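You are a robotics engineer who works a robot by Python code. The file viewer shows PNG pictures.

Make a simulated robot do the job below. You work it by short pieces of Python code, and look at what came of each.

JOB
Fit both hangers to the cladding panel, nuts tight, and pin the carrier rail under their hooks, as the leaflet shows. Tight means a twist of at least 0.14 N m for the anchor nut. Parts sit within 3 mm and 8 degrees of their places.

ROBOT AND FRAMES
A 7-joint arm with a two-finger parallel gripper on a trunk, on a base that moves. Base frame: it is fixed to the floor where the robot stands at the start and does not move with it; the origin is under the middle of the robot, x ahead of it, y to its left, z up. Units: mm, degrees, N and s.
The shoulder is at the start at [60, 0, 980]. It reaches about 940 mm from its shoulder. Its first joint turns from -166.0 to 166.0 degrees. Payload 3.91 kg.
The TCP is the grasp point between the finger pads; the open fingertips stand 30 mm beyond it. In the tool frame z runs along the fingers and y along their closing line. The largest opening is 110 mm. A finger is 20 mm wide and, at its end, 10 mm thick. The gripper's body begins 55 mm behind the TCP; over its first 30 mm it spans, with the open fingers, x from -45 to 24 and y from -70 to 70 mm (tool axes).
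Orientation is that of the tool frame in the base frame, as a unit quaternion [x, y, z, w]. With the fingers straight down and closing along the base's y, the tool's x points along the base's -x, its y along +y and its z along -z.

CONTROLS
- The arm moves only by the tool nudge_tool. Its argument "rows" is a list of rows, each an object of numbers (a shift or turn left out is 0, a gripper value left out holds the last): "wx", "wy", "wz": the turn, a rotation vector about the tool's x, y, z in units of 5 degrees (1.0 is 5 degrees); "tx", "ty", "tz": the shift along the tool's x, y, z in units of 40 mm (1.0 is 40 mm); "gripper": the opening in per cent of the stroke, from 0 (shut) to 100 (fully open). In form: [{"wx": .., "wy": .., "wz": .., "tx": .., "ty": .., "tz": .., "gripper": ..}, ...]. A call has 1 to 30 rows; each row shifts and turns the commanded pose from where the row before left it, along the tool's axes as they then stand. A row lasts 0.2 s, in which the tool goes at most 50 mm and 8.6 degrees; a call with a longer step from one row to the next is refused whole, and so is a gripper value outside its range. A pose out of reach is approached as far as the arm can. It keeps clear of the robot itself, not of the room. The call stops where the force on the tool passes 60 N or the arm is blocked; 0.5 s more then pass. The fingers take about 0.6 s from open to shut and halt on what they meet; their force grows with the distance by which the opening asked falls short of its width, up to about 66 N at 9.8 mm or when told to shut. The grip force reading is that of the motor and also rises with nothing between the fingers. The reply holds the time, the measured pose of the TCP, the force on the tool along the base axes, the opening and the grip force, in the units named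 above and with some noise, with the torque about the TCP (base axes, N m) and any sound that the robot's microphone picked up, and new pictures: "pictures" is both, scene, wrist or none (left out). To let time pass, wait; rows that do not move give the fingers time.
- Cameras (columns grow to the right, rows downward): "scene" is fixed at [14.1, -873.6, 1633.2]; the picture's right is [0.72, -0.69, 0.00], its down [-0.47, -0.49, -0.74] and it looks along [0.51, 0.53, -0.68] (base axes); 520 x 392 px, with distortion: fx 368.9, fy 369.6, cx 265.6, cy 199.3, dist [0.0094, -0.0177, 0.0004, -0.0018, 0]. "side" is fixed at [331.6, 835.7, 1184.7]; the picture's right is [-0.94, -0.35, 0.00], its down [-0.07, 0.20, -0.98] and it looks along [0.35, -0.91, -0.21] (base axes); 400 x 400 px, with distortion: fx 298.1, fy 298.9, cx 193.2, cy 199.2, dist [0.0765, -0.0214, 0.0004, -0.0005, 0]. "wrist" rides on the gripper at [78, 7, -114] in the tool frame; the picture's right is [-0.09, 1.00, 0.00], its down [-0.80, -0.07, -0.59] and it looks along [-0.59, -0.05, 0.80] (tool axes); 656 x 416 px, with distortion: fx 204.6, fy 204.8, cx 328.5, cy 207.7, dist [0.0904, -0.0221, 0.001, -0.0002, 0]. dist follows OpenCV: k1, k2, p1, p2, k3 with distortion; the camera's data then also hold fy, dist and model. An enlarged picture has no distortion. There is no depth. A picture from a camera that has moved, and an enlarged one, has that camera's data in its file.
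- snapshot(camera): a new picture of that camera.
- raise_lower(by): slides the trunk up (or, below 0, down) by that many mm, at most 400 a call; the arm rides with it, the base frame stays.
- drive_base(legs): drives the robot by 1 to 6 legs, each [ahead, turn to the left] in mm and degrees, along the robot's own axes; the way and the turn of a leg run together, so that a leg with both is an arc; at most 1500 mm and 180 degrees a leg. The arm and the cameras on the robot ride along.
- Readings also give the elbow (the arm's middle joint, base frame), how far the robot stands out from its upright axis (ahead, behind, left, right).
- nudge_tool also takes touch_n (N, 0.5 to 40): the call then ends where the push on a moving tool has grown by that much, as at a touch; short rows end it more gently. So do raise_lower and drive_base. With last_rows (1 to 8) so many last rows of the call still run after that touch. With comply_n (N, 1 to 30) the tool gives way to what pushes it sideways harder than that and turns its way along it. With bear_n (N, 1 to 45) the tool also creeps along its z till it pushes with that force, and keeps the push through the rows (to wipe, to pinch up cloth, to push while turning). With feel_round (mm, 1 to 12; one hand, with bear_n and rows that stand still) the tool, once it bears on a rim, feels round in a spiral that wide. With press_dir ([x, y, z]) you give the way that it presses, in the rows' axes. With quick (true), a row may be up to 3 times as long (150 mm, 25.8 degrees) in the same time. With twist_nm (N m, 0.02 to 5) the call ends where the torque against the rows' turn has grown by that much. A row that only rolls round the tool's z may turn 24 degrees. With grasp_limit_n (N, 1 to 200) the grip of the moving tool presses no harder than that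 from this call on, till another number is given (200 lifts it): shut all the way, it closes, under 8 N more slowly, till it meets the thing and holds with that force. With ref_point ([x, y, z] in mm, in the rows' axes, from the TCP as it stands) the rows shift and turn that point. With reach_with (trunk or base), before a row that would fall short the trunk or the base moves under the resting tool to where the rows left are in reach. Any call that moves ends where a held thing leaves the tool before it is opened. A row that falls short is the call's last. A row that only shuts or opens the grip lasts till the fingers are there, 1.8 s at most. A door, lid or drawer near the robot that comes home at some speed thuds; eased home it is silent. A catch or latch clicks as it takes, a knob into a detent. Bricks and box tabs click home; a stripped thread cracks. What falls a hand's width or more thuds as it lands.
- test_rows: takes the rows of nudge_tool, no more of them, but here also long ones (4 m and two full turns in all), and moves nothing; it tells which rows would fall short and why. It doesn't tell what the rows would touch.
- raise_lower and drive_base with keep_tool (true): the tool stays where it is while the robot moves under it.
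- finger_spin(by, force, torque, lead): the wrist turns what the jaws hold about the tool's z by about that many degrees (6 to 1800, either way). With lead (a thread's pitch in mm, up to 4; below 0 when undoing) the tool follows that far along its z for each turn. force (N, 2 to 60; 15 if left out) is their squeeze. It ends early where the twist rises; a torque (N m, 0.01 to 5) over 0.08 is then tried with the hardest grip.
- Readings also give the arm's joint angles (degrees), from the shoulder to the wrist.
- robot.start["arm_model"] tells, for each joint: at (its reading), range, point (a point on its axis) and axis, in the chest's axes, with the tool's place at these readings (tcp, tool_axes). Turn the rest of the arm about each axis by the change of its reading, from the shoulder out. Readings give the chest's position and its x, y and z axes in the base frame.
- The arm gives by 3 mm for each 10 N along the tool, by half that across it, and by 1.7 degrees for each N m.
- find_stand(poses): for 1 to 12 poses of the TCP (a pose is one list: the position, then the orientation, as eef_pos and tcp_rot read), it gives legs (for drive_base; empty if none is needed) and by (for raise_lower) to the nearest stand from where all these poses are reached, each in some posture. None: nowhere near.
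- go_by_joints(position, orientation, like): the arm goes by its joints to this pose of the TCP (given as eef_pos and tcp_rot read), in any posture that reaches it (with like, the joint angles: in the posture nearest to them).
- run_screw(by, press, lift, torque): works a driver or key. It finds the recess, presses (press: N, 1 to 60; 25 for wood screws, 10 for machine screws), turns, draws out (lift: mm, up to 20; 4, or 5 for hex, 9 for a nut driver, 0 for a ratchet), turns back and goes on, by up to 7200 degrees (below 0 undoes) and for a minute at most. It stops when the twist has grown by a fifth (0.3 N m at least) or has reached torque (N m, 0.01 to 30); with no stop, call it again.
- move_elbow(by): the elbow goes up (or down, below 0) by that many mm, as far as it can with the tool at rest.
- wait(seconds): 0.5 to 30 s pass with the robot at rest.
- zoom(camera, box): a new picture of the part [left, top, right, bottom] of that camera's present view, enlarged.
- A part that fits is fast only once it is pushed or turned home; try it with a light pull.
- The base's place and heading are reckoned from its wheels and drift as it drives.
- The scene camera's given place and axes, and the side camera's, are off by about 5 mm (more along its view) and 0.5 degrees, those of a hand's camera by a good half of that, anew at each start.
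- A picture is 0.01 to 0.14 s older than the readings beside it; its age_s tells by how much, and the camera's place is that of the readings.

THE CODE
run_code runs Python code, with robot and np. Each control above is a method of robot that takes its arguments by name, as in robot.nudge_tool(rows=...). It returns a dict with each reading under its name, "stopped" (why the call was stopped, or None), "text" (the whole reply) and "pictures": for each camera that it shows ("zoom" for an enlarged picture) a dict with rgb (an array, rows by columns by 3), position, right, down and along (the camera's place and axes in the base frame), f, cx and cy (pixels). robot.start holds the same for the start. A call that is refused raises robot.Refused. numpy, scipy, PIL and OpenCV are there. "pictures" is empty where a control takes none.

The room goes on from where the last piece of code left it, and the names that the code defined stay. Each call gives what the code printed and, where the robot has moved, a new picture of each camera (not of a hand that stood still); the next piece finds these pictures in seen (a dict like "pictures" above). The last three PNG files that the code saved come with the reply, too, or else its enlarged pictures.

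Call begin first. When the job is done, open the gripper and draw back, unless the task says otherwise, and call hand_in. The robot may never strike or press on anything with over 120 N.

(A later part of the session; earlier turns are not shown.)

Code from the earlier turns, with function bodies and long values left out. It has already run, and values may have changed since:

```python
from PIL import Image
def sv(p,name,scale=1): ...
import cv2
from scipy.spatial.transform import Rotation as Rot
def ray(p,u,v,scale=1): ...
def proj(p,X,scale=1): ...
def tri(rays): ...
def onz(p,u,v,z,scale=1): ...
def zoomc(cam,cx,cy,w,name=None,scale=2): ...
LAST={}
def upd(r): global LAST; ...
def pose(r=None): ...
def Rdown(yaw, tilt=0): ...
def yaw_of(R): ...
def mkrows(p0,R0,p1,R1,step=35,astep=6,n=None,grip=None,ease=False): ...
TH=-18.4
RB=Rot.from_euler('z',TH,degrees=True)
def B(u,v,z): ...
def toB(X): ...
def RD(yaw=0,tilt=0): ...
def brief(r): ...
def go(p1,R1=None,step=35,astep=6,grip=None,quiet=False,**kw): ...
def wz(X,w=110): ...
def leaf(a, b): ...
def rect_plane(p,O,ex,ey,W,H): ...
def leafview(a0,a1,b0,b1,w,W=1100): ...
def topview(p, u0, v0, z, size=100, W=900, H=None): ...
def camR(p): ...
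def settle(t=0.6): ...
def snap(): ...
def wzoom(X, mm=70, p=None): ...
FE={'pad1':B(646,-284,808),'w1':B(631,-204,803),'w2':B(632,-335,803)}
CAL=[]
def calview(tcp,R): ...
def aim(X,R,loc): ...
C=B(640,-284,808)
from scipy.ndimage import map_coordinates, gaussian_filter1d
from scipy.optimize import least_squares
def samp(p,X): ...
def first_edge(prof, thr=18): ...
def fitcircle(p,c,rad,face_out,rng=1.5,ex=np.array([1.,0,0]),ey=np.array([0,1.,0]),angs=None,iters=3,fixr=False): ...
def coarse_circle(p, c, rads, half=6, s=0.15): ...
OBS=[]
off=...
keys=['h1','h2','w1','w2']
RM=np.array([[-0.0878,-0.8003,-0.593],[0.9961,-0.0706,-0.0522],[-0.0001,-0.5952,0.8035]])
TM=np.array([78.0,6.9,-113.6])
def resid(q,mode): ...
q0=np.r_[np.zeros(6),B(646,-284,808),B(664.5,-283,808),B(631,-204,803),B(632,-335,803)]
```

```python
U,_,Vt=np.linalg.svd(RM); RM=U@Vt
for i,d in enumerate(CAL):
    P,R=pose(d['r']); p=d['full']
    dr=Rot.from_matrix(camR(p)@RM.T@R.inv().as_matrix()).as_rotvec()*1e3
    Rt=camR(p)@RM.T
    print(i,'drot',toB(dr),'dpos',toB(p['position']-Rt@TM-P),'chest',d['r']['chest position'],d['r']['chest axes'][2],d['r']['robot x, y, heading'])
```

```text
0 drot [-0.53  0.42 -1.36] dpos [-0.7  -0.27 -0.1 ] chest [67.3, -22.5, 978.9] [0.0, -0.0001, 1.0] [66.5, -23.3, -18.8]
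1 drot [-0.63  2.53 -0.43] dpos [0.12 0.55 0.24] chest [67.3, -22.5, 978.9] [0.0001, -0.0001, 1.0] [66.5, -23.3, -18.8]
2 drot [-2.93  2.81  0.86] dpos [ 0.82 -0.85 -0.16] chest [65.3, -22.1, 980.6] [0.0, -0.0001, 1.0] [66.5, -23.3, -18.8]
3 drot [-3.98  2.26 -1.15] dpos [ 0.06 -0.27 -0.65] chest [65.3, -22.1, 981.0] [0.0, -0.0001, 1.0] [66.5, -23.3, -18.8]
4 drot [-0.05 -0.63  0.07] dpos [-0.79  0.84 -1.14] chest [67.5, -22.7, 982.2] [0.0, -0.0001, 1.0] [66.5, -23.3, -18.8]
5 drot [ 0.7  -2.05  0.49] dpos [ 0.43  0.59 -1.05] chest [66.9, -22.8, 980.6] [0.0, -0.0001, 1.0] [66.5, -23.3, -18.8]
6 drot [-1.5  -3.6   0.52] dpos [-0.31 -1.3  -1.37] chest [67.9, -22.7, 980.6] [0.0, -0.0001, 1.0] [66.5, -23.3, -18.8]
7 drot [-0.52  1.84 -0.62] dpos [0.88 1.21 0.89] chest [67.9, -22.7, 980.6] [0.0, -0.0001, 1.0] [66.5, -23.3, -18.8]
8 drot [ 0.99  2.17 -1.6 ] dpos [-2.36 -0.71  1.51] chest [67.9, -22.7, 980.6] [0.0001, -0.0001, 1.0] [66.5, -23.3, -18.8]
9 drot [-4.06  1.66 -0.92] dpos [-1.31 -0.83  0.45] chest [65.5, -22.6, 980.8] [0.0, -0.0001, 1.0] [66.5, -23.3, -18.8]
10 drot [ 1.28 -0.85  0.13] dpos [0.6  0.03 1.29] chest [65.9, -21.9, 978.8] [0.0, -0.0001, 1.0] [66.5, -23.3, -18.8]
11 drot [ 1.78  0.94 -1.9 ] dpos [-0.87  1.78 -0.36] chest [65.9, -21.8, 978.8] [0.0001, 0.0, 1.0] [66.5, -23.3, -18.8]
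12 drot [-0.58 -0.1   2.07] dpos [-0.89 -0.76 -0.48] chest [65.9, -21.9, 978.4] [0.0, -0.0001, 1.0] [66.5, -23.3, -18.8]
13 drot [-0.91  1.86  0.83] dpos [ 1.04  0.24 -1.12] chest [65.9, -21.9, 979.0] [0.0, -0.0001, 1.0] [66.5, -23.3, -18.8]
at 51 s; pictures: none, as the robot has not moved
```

```python
def resid2(q,al):
    dR=Rot.from_rotvec(q[:3]*1e-3).as_matrix(); dt=q[3:6]; out=[]
    for i,k,p,c in OBS:
        Rc=camR(p); o=np.array(p['position']); m=Rc.T@(c-o); m=m/m[2]
        P,R=pose(CAL[i]['r']); Re=R.as_matrix()@RM
        Rb=Rot.from_rotvec(Rot.from_matrix(Rc@Re.T).as_rotvec()*al[1]).as_matrix()@Re
        Pc=o-Rc@RM.T@TM
        Pb=P+(Pc-P)*al[0]; ob=Pb+Rb@RM.T@TM
        X=q[6+3*keys.index(k):9+3*keys.index(k)]
        y=(Rb@dR).T@(X-(ob+Rb@dt))
        out+=list((y/y[2]-m)[:2]*y[2])
    return np.array(out)
for al in [(0,0),(1,1),(0.5,0.5),(0,1),(1,0),(0.5,0),(0.5,1),(0,0.5),(1,0.5)]:
    f=least_squares(resid2,q0,args=(al,))
    print(al,'rot',f.x[:3],'t',f.x[3:6],'rms %.2f'%np.sqrt(np.mean(f.fun**2)),[round(f.x[8+3*j],1) for j in range(4)])
def nud(dx=0,dy=0,dz=0,n=1,grip=None,**kw):
    # shift in the tool frame, mm
    row=dict(tx=dx/40/n,ty=dy/40/n,tz=dz/40/n)
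    if grip is not None: row['gripper']=grip
    return upd(robot.nudge_tool(rows=[dict(row) for _ in range(n)],**kw))
def meas(c0):
    # pad hole in the camera-relative tool frame
    p=wzoom(c0,60); c=coarse_circle(p,c0,[4.95],8); c,r_,e=fitcircle(p,c,4.95,True)
    m=RM@camR(p).T@(c-p['position']); return c,m/m[2]
c0=B(648,-285,808); prev=None
H=900.1+113.6+5-819.6
for mv in [(0,0),(0,0),(0.5,0),(0.5,0),(0,-0.5),(0,-0.5),(2,0),(0,-2),(-5,0),(0,-10),(10,0),(0,-20),(-8,33)]:
    r=nud(mv[0],mv[1]); r=settle(); c0,m=meas(c0); P,R=pose(); pc=snap()['position']
    if prev is not None: print(mv,'vision',-(m-prev[0])[:2]*H,'eef',R.inv().apply(P-prev[1]),'cam',R.inv().apply(pc-prev[2]))
    prev=(m,P,pc)
zoomc('wrist',240,200,109.4,'a.png'); zoomc('wrist',410,190,109.4,'b.png')
```

```text
(0, 0) rot [10.3  -1.24 -1.33] t [ 3.59 -0.2  -6.75] rms 0.57 [np.float64(820.0), np.float64(820.0), np.float64(809.7), np.float64(809.7)]
(1, 1) rot [ 4.64 11.05  7.75] t [ 0.59  0.37 -8.69] rms 0.58 [np.float64(822.6), np.float64(822.6), np.float64(814.1), np.float64(812.8)]
(0.5, 0.5) rot [7.6  4.78 3.2 ] t [ 2.11  0.11 -7.71] rms 0.37 [np.float64(821.3), np.float64(821.3), np.float64(811.9), np.float64(811.2)]
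(0, 1) rot [7.89 3.3  0.79] t [ 2.58 -0.62 -6.89] rms 0.52 [np.float64(819.9), np.float64(820.0), np.float64(809.9), np.float64(809.6)]
(1, 0) rot [7.09 6.61 5.72] t [ 1.57  0.8  -8.55] rms 0.61 [np.float64(822.7), np.float64(822.7), np.float64(814.0), np.float64(812.9)]
(0.5, 0) rot [8.81 2.54 2.16] t [ 2.61  0.32 -7.65] rms 0.40 [np.float64(821.3), np.float64(821.4), np.float64(811.8), np.float64(811.3)]
(0.5, 1) rot [6.37 7.03 4.23] t [ 1.62 -0.1  -7.79] rms 0.35 [np.float64(821.3), np.float64(821.3), np.float64(812.0), np.float64(811.2)]
(0, 0.5) rot [ 9.1   1.03 -0.27] t [ 3.08 -0.41 -6.82] rms 0.54 [np.float64(820.0), np.float64(820.0), np.float64(809.8), np.float64(809.6)]
(1, 0.5) rot [5.87 8.83 6.74] t [ 1.08  0.58 -8.62] rms 0.59 [np.float64(822.6), np.float64(822.6), np.float64(814.0), np.float64(812.8)]
(0, 0) vision [-0.04  0.02] eef [-0.06  0.13  0.  ] cam [-0.   0.  -0.1]
(0.5, 0) vision [ 0.01 -0.01] eef [-0.03 -0.1  -0.  ] cam [0. 0. 0.]
(0.5, 0) vision [-0.02  0.  ] eef [0. 0. 0.] cam [0. 0. 0.]
(0, -0.5) vision [ 0.02 -0.  ] eef [0. 0. 0.] cam [0. 0. 0.]
(0, -0.5) vision [ 0.44 -0.93] eef [ 0.99 -1.8   1.39] cam [ 0.57 -0.82  0.59]
(2, 0) vision [ 2.23 -0.03] eef [1.55 0.54 0.2 ] cam [ 2.94  0.62 -0.61]
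(0, -2) vision [-0.29 -1.74] eef [-1.29 -1.68 -0.3 ] cam [-0.97 -1.68  0.7 ]
(-5, 0) vision [-4.94 -0.39] eef [-3.13 -0.23 -0.49] cam [-3.54 -0.84 -0.29]
(0, -10) vision [ -0.14 -10.13] eef [-1.07 -9.65 -0.94] cam [-1.67 -9.87 -0.14]
(10, 0) vision [9.59 0.06] eef [ 9.46 -0.38  1.37] cam [ 9.33 -0.12  0.17]
(0, -20) vision [  0.32 -20.84] eef [ -0.61 -20.11  -1.29] cam [  0.97 -21.37  -1.  ]
(-8, 33) vision [-8.1  33.86] eef [-7.19 32.56  1.77] cam [-7.58 33.96  0.18]
at 64 s; pictures: scene, wrist, side, a.png, b.png
```

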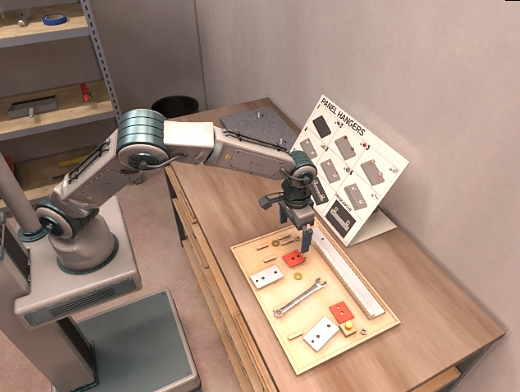

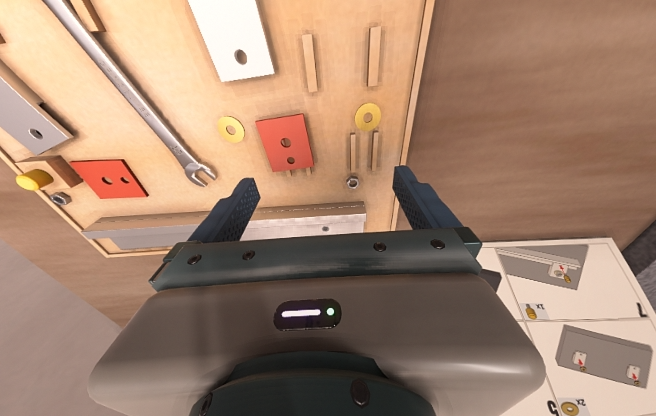

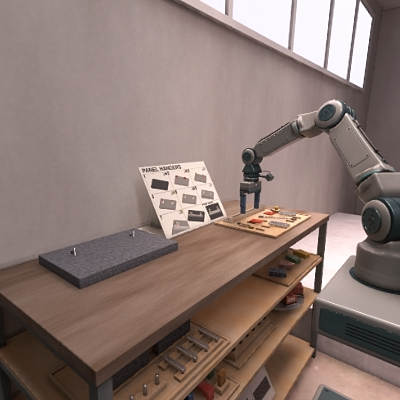

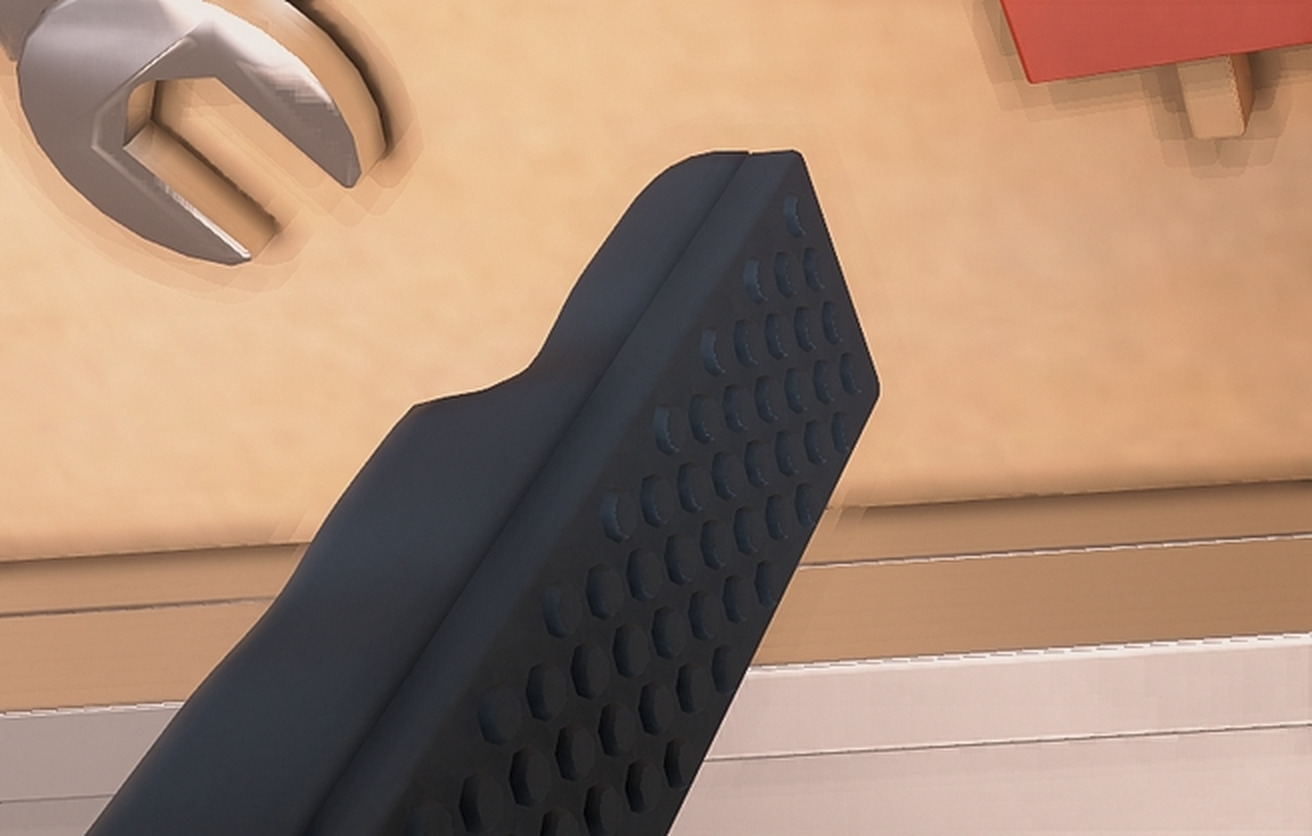

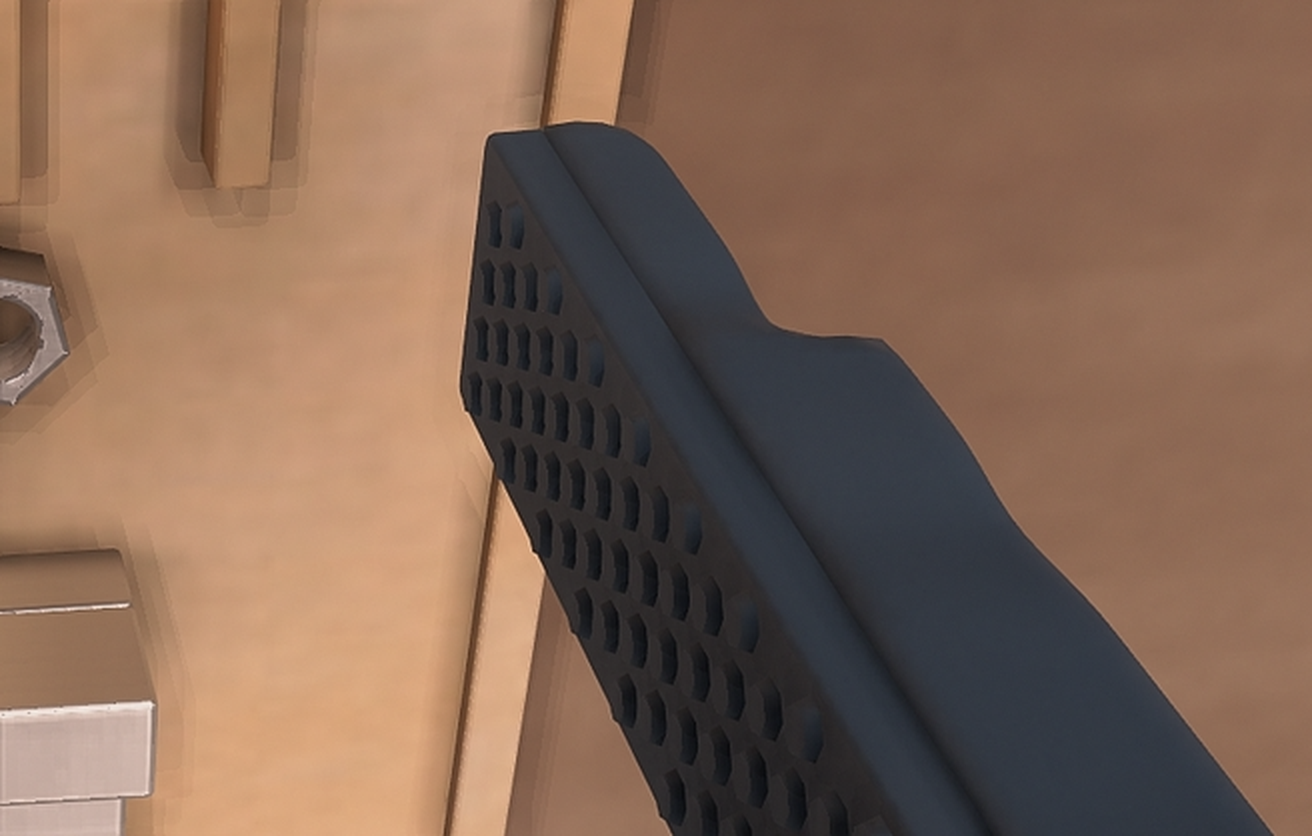

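```python
f=least_squares(resid2,q0,args=((0.5,0.6),)); qc=f.x
J=f.jac; print('sd',np.sqrt(np.diag(np.linalg.inv(J.T@J)))[:6]*0.37*1.8)
def setcal(q):
    global RC,TC
    RC=RM@Rot.from_rotvec(q[:3]*1e-3).as_matrix(); TC=TM+RM@q[3:6]
setcal(qc); print(RC,TC)
def tcam(p):
    # same picture, with the calibrated camera in the TOOL frame
    q=dict(p); q['position']=TC.copy(); q['right'],q['down'],q['along']=RC[:,0].copy(),RC[:,1].copy(),RC[:,2].copy(); return q
pa=tcam(zoomc('wrist',240,200,109.4)); pb=tcam(zoomc('wrist',410,190,109.4))
for p,uv,y in [(pa,(800,149),-55),(pa,(881,391),-55),(pb,(486,134),55),(pb,(459,392),55)]:
    o,d=ray(p,*uv,2); print(o+d*(y-o[1])/d[1], 'at z=30',o+d*(30-o[2])/d[2])
r=nud(grip=20,n=6); r=settle(); print(r['grip_width'])
pc_=tcam(zoomc('wrist',325,192,109.4,'a.png'))
r=nud(grip=0,n=6); r=settle(); print(r['grip_width'],r['finger_force'])
pd_=tcam(zoomc('wrist',325,192,109.4,'b.png'))
```

```text
sd [4.19 4.34 3.84 0.97 0.97 0.97]
[[-0.09 -0.8  -0.59]
 [ 1.   -0.07 -0.05]
 [-0.01 -0.59  0.81]] [  82.35    9.3  -119.85]
[ 11.13 -55.    25.69] at z=30 [  9.02 -56.9   30.  ]
[ -7.85 -55.    25.61] at z=30 [-10.58 -56.94  30.  ]
[ 9.7  55.   27.91] at z=30 [ 8.68 55.65 30.  ]
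[-9.49 55.   27.71] at z=30 [-10.92  55.71  30.  ]
21.9
0.0 50.9
at 69 s; pictures: scene, wrist, side, a.png, b.png
```

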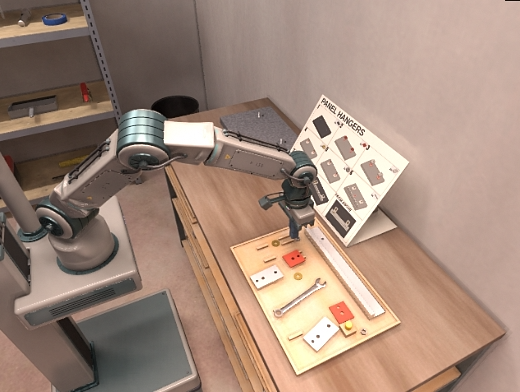

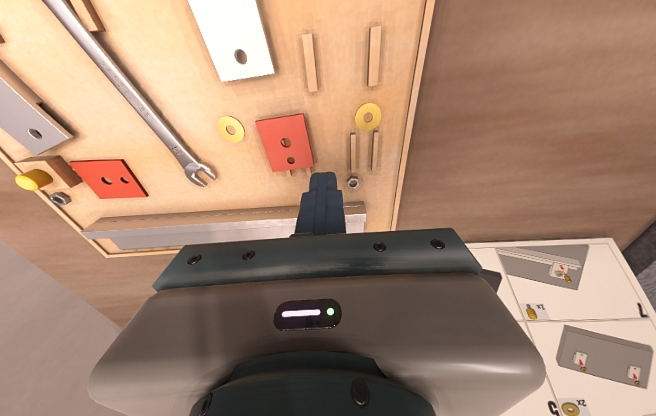

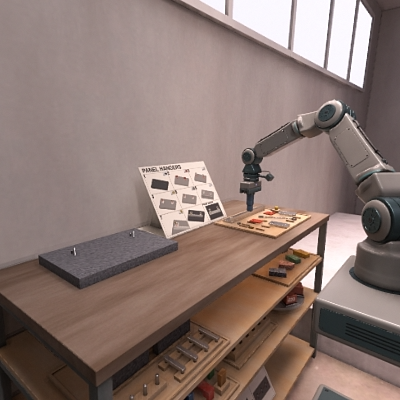

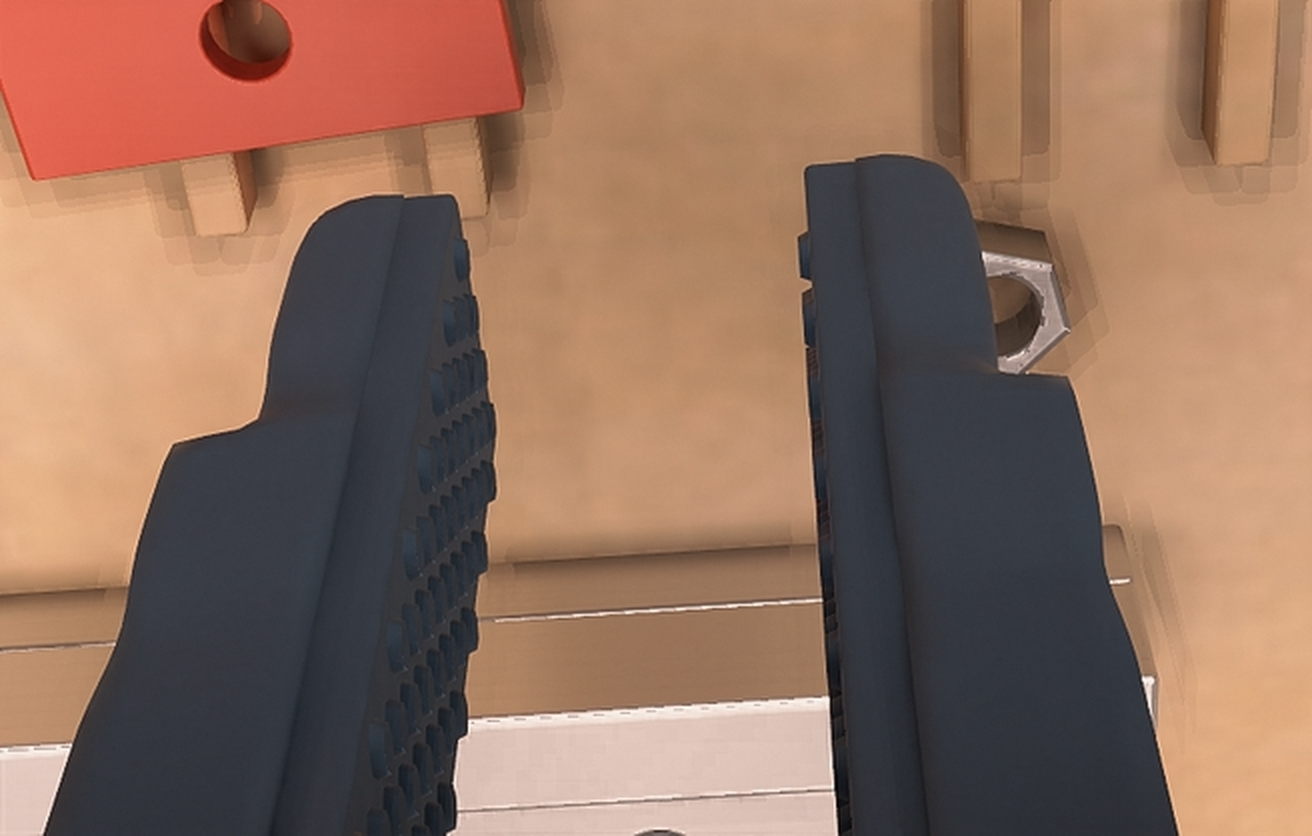

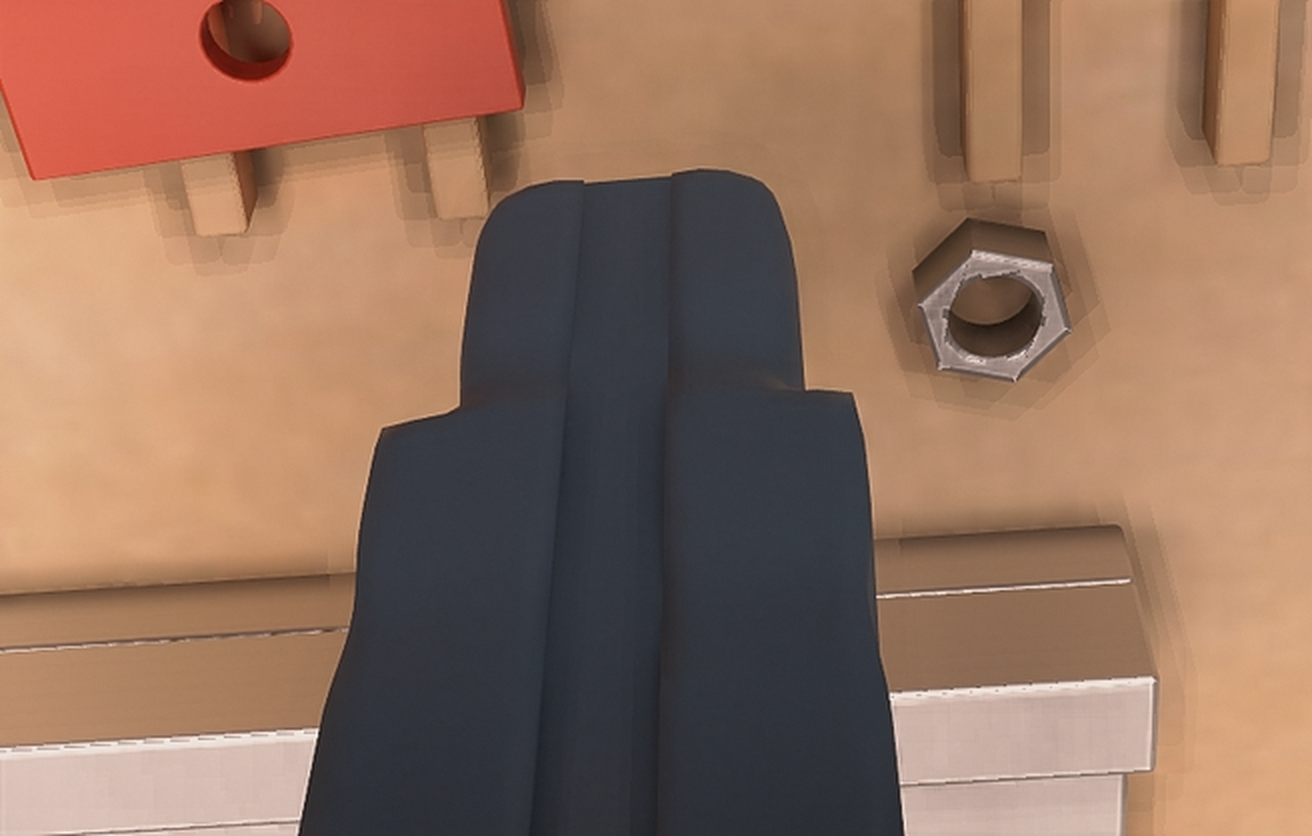

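```python
def nrm(p,uv,scale=2):
    o,d=ray(p,*uv,scale); m=camR(p).T@d; return m/m[2]
FM=[('s',-55,nrm(pa,(749,152))),('s',55,nrm(pb,(543,128))),('s',-10.95,nrm(pc_,(403,196))),('s',10.95,nrm(pc_,(855,159))),('s',-1e-6,nrm(pd_,(583,181))),('s',1e-6,nrm(pd_,(672,174))),
    ('n',-55,nrm(pa,(800,149))),('f',-55,nrm(pa,(881,391))),('n',55,nrm(pb,(486,134))),('f',55,nrm(pb,(459,392))),('n',-10.95,nrm(pc_,(456,194))),('n',10.95,nrm(pc_,(805,165)))]
def resid3(q):
    a=resid2(q[:18],(0.5,0.6))/0.7
    Rc=RM@Rot.from_rotvec(q[:3]*1e-3).as_matrix(); Tc=TM+RM@q[3:6]
    xs,ts,zs,xc,tc,zc_=q[18:24]; out=[]
    for k,y,m in FM:
        X=np.array([xs,y+np.sign(y)*ts,zs]) if k=='s' else np.array([xc if k=='n' else -xc,y+np.sign(y)*tc,zc_])
        v=Rc.T@(X-Tc); out+=list((v/v[2]-m)[:2]*v[2]/0.1)
    return np.r_[a,out,(zs-30)/0.4,(zc_-30)/0.4]
f=least_squares(resid3,np.r_[qc,10,3,30,10,0.5,30]); q3=f.x
print(q3[:6],q3[18:],[toB(f.x[6+3*j:9+3*j]) for j in range(4)]); print(f.fun[-26:]*0.1, np.sqrt(np.mean(f.fun[:-26]**2))*0.7)
print('sd',np.sqrt(np.diag(np.linalg.inv(f.jac.T@f.jac)))[:6])
setcal(q3); print(RC,TC)
print(np.linalg.norm(q3[6:9]-q3[9:12]))
```

```text
[ 7.07 -1.38 -0.43  3.79 -1.42 -5.26] [10.49  3.36 29.01  9.64  0.48 30.45] [array([ 639.27, -280.12,  820.08]), array([ 657.11, -278.87,  820.09]), array([ 626.09, -201.61,  810.62]), array([ 627.05, -331.49,  810.16])]
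[-0.12 -0.03 -0.12 -0.03  0.46 -0.05 -0.44  0.07 -0.41  0.05  0.49 -0.03  0.    0.01  0.03 -0.04  0.13 -0.01  0.08  0.04  0.09 -0.04 -0.08  0.04
 -0.25  0.11] 0.43911811523482075
sd [2.51 1.77 0.68 0.32 0.48 0.33]
[[-0.09 -0.8  -0.59]
 [ 1.   -0.07 -0.05]
 [ 0.   -0.59  0.81]] [  81.92   11.05 -116.99]
17.88197213826417
at 69 s; pictures: none, as the robot has not moved
```

```python
CMD=None
def est(r=None,p=None):
    # best estimate of the tool pose from both readings
    P,R=pose(r); p=p or snap(); Rc=camR(p); Rt=Rot.from_matrix(Rc@RM.T)
    Pc=p['position']-Rt.apply(TM)
    return (P+Pc)/2, Rot.from_rotvec((Rt*R.inv()).as_rotvec()*0.6)*R
def sync():
    global CMD
    CMD=est()
def send(rows,**kw):
    global CMD
    r=upd(robot.nudge_tool(rows=rows,**kw))
    if r['stopped'] or any(k in kw for k in('bear_n','comply_n','feel_round')): sync()
    else:
        P,R=CMD
        for w in rows:
            P=P+R.apply(np.array([w.get('tx',0),w.get('ty',0),w.get('tz',0)])*40)
            R=R*Rot.from_rotvec(np.radians(np.array([w.get('wx',0),w.get('wy',0),w.get('wz',0)])*5))
        CMD=(P,R)
        Pm,Rm=pose(r)
        if np.linalg.norm(Pm-P)>5 or np.degrees((Rm.inv()*R).magnitude())>2: print('  [cmd off by',toB(Pm-P),round(np.degrees((Rm.inv()*R).magnitude()),1),']')
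    return r
def go(p1,R1=None,step=35,astep=6,grip=None,quiet=False,**kw):
    p0,R0=CMD
    if R1 is None: R1=R0
    rows=mkrows(p0,R0,p1,R1,step,astep,grip=grip)
    for i in range(0,len(rows),30):
        r=send(rows[i:i+30],**kw)
        if r['stopped']: break
    if not quiet or r['stopped']: brief(r)
    return r
def nud(dx=0,dy=0,dz=0,n=1,grip=None,wz=0,wx=0,wy=0,**kw):
    P,R=CMD
    rows=mkrows(P,R,P+R.apply([dx,dy,dz]),R*Rot.from_rotvec(np.radians([wx,wy,wz])),n=n,grip=grip)
    return send(rows,**kw)
def grip(w,n=4,**kw):
    r=nud(n=n,grip=w/1.1,**kw); return r
def drive(legs,**kw):
    r=upd(robot.drive_base(legs=legs,**kw)); sync()
    x,y,h=r['robot x, y, heading']; print('base',toB([x,y,0])[:2],round(h-TH,1),r['stopped']); return r
def wcam(p,PR=None):
    # picture with the calibrated camera in the WORLD frame
    P,R=PR or est(p=p); q=dict(p); M=R.as_matrix()@RC
    q['position']=P+R.apply(TC); q['right'],q['down'],q['along']=M[:,0],M[:,1],M[:,2]; return q
sync()
go(B(520,-200,930),RD(0),grip=70)
r=upd(robot.raise_lower(by=60)); sync()
drive([[85,0.4]])
settle(); p=wcam(snap()); Image.fromarray(topview(p,560,-100,800,800,1000,750)).save('a.png')
print(LAST['text'])
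```

```text
t 70.5 uvz [ 520.71 -197.96  930.4 ] yaw 0.3 z [0.003, -0.004, -1.0] F [ 0.19 -0.25 -0.3 ] T [-0.01  0.02  0.01] w 77.1 gf 0.1 | stop: None
base [153.08  -3.35] 0.3 None
time: 73.7
eef_pos: [514.0, -377.0, 990.0]
tcp_rot: [0.155, 0.988, -0.002, 0.0]
wrist_force: [-0.6, -1.0, -0.7]
mean force: [-0.2, -0.51, 0.06]
wrist_torque: [-0.02, -0.04, 0.01]
grip_width: 77.1
finger_force: 0.0
joint angles: [59.9, 20.6, 40.2, 113.4, -17.0, 51.7, -11.5]
elbow: [261.3, -224.4, 1381.4]
trunk travel left (down, up): [-483.0, 127.0]
robot x, y, heading: [144.2, -51.5, -18.2]
stands out: [503.0, 255.0, 258.0, 258.0]
chest position: [147.7, -50.2, 1038.8]
chest axes: [[0.9484, -0.317, -0.0001], [0.317, 0.9484, 0.0], [0.0001, 0.0, 1.0]]
at 74 s; pictures: scene, wrist, side, a.png
```

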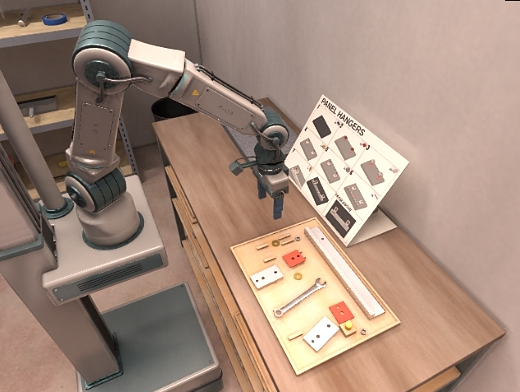

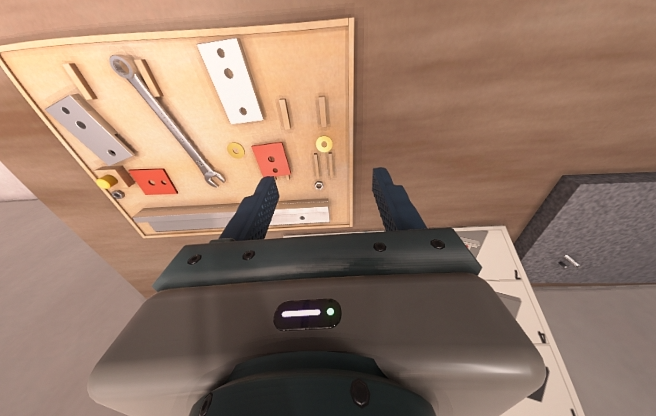

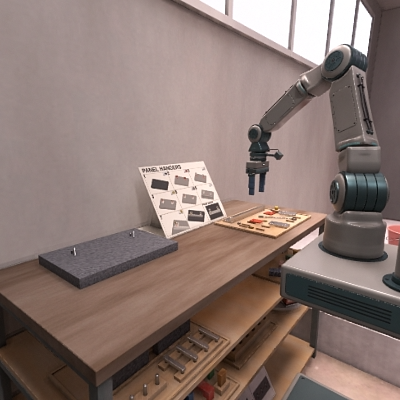

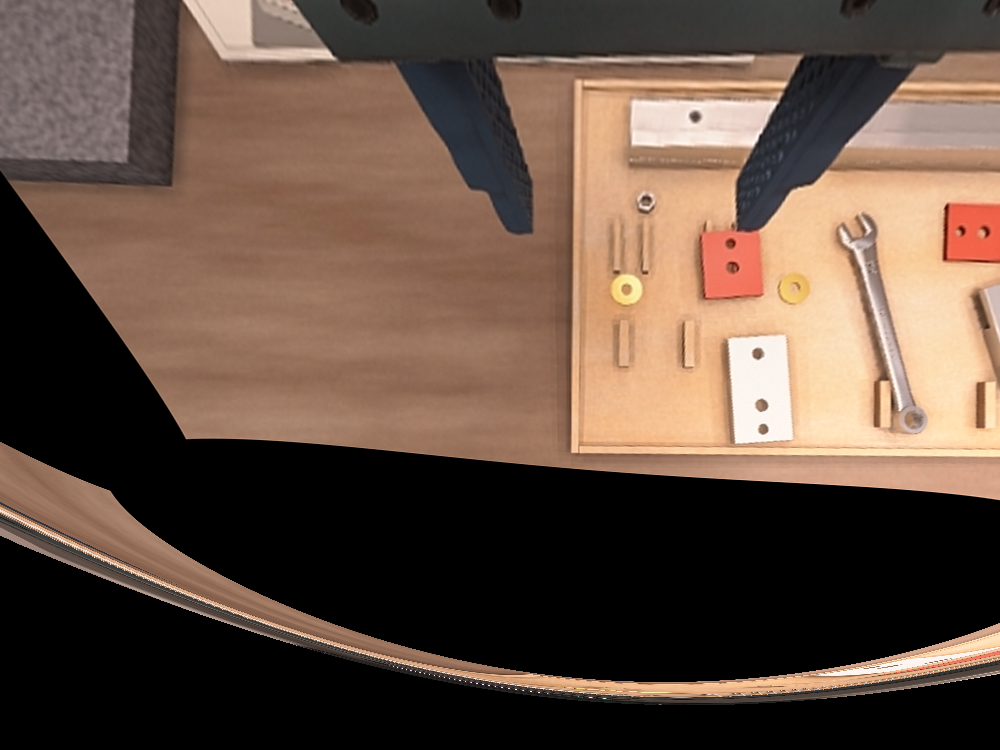

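```python
go(B(600,200,990),RD(0))
go(B(830,240,960),RD(0))
settle(); print(LAST['text'])
PR=est()
p=wcam(snap(),PR); Image.fromarray(topview(p,830,320,832,480,1200,800)).save('a.png')
def wzoom(X,mm=70,PR=None,name=None):
    # zoom at world point X; returns the picture with calibrated world camera
    p=snap(); PR=PR or est(p=p); p=wcam(p,PR)
    c=camR(p).T@(np.array(X)-p['position']); uv=proj(p,X)[0]
    w=max(109.4,mm*204.6/c[2]*np.linalg.norm(c)/c[2]*656/416)
    return wcam(zoomc('wrist',uv[0],uv[1],min(w,656),name),PR)
pz=wzoom(B(865,237,840),40,PR,'b.png')
```

```text
t 76.5 uvz [599.28 201.99 992.2 ] yaw 0.2 z [0.001, -0.004, -1.0] F [ 0.41  0.98 -0.4 ] T [ 0.02 -0.02 -0.01] w 77.1 gf 0.1 | stop: None
t 78.3 uvz [829.8  238.31 961.4 ] yaw 0.2 z [-0.004, -0.003, -1.0] F [-0.54  0.03  0.2 ] T [-0.   -0.05 -0.02] w 77.1 gf 0.0 | stop: None
time: 78.9
eef_pos: [862.8, -36.0, 961.5]
tcp_rot: [0.159, 0.987, -0.001, 0.0]
wrist_force: [-0.7, -0.5, 1.1]
mean force: [-0.19, 0.25, -0.03]
wrist_torque: [0.02, 0.01, 0.0]
grip_width: 77.1
finger_force: 0.0
joint angles: [-4.4, 55.2, 37.3, 59.3, -31.3, 74.2, 37.0]
elbow: [528.1, -128.0, 1228.8]
trunk travel left (down, up): [-483.0, 127.0]
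robot x, y, heading: [144.2, -51.5, -18.2]
stands out: [729.0, 255.0, 297.0, 258.0]
chest position: [147.9, -50.1, 1039.3]
chest axes: [[0.9484, -0.317, -0.0001], [0.317, 0.9484, -0.0002], [0.0002, 0.0001, 1.0]]
at 79 s; pictures: scene, wrist, side, a.png, b.png
```

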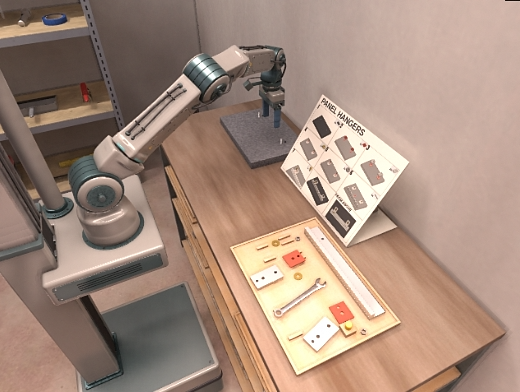

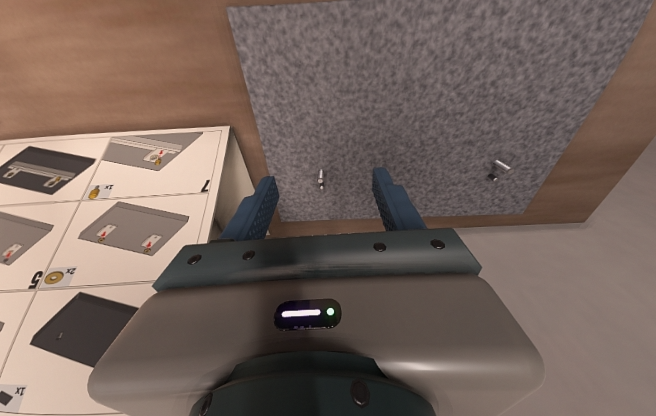

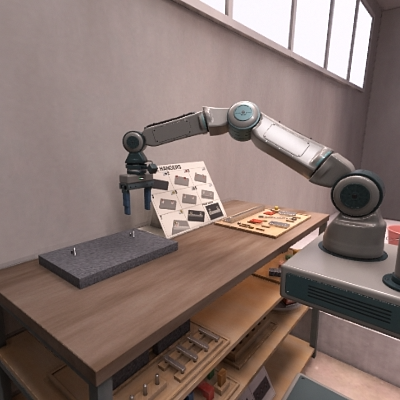

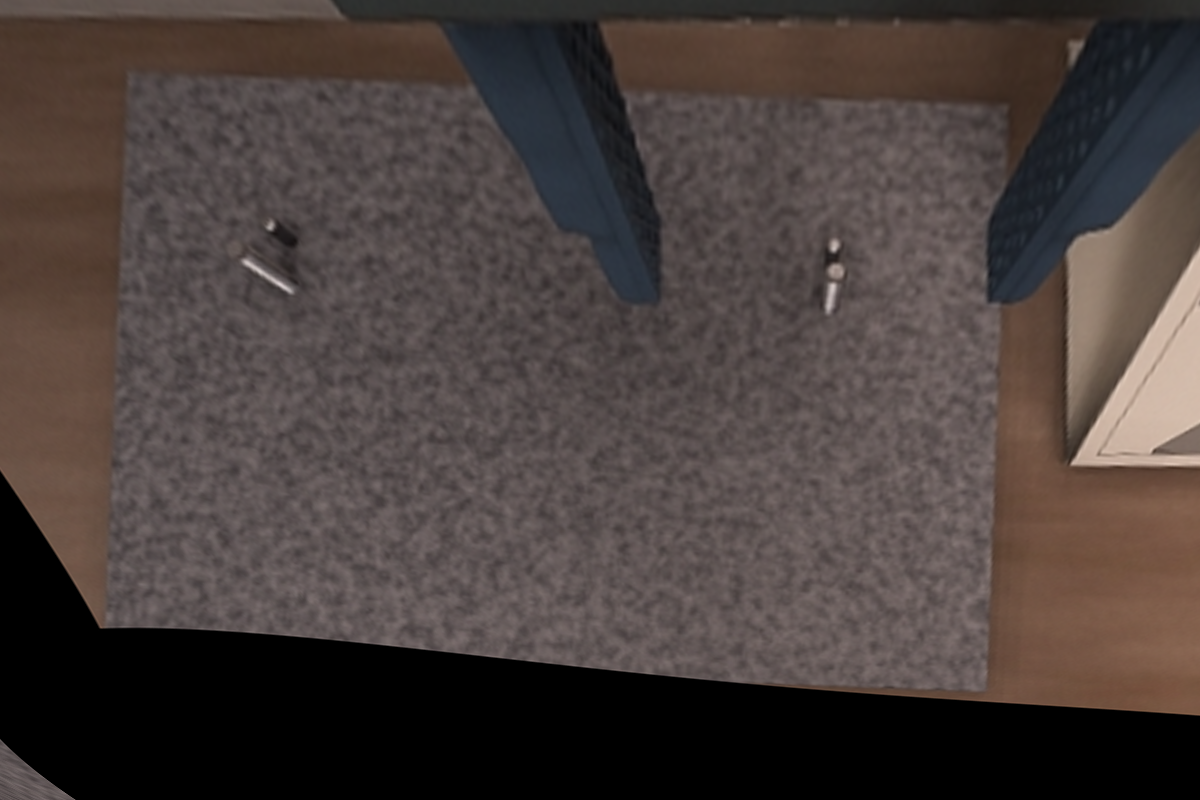

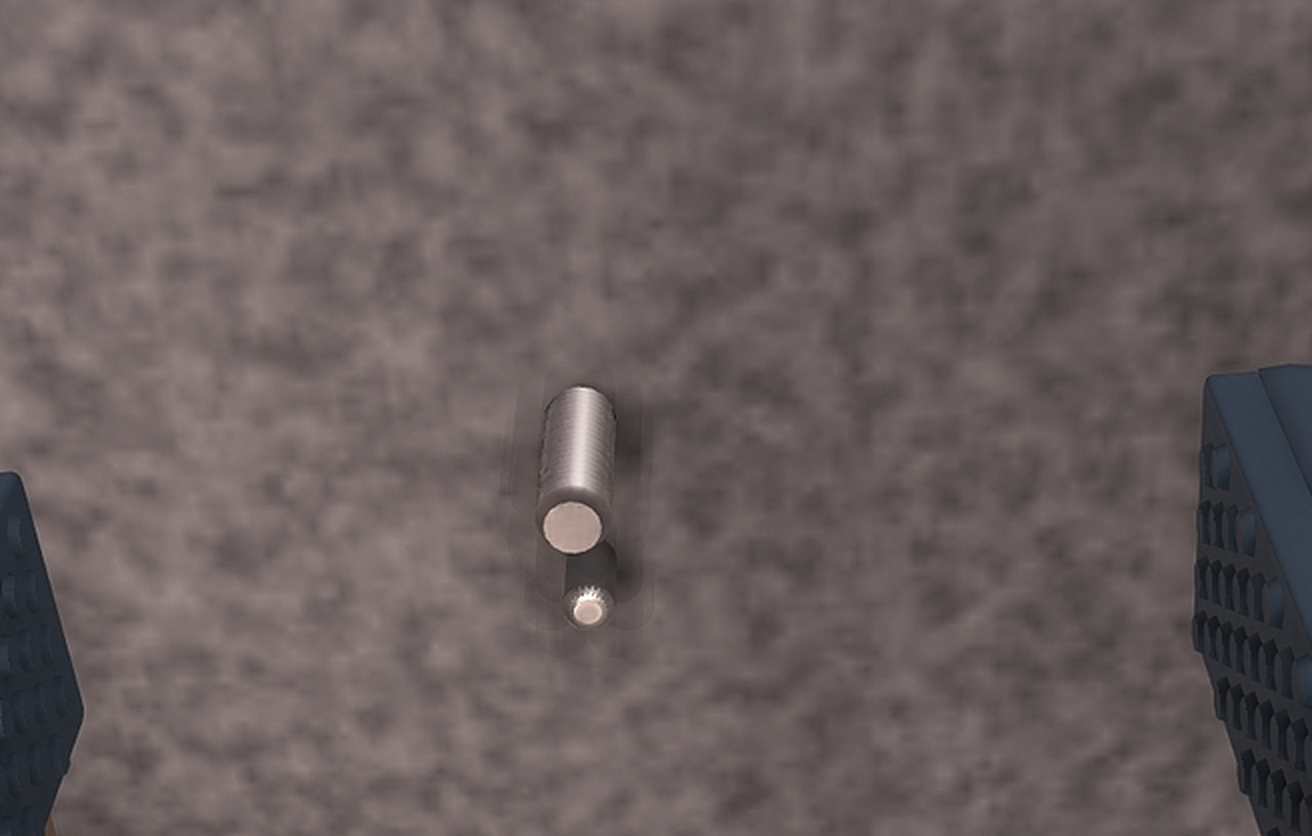

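```python
go(B(815,290,1010),RD(0),grip=100); settle()
PR=est()
def tiles(x0,x1,y0,y1,w):
    h=w*416/656; out=[]
    nx=int(np.ceil((x1-x0)/(w*0.85))); ny=int(np.ceil((y1-y0)/(h*0.85)))
    for cy in np.linspace(y0+h/2,y1-h/2,ny):
        for cx in np.linspace(x0+w/2,x1-w/2,nx): out.append(zoomc('wrist',cx,cy,w))
    return out
T0=tiles(170,600,0,225,180); print(len(T0))
# panel frame: x = towards the wall (u), y = left (v), z up, origin in the middle of its top face
class Tf:
    def __init__(s,R,t): s.R=R; s.t=np.array(t,float)
    def __call__(s,X): return s.R.apply(X)+s.t
    def __mul__(s,o): return Tf(s.R*o.R,s(o.t))
    def inv(s): return Tf(s.R.inv(),-s.R.inv().apply(s.t))
def incam(p,T):
    # T: tool pose in some frame -> picture with the calibrated camera in that frame
    return wcam(p,(T.t,T.R))
def inside(p,X,m=4):
    uv=proj(p,X); h,w=p['rgb'].shape[:2]
    return (uv[:,0]>m)&(uv[:,0]<w-1-m)&(uv[:,1]>m)&(uv[:,1]<h-1-m)
def multisamp(ps,X):
    sh=X.shape[:-1]; X=X.reshape(-1,3); out=np.zeros((len(X),3)); wt=np.zeros(len(X))
    for p in ps:
        uv=proj(p,X); h,w=p['rgb'].shape[:2]
        d=np.minimum(np.minimum(uv[:,0],w-1-uv[:,0]),np.minimum(uv[:,1],h-1-uv[:,1]))-2
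        d[(X-p['position'])@p['along']<10]=0
        k=d>0
        if k.any(): out[k]+=samp(p,X[k])*d[k,None]**2; wt[k]+=d[k]**2
    out[wt>0]/=wt[wt>0,None]
    return out.reshape(sh+(3,)),(wt>0).reshape(sh)
def grid(x0,y0,z,sx,sy,s):
    # picture with +x up, +y left, centre (x0,y0)
    H=int(round(sx/s));W=int(round(sy/s))
    xs=x0+((H-1)/2-np.arange(H))*s; ys=y0+((W-1)/2-np.arange(W))*s
    X=np.zeros((H,W,3)); X[...,0]=xs[:,None]; X[...,1]=ys[None,:]; X[...,2]=z; return X
PANEL=Tf(Rot.from_euler('z',TH-2,degrees=True),B(833,339,826))
Tp=PANEL.inv()*Tf(PR[1],PR[0])
I,m=multisamp([incam(p,Tp) for p in T0],grid(0,0,0,280,400,1/3)); Image.fromarray(I.astype(np.uint8)).save('a.png')
```

```text
t 79.9 uvz [ 817.28  289.26 1010.1 ] yaw 0.1 z [0.002, -0.002, -1.0] F [0.51 0.7  0.4 ] T [ 0.   -0.01  0.  ] w 110.3 gf 0.1 | stop: None
9
at 80 s; pictures: scene, wrist, side, a.png
```

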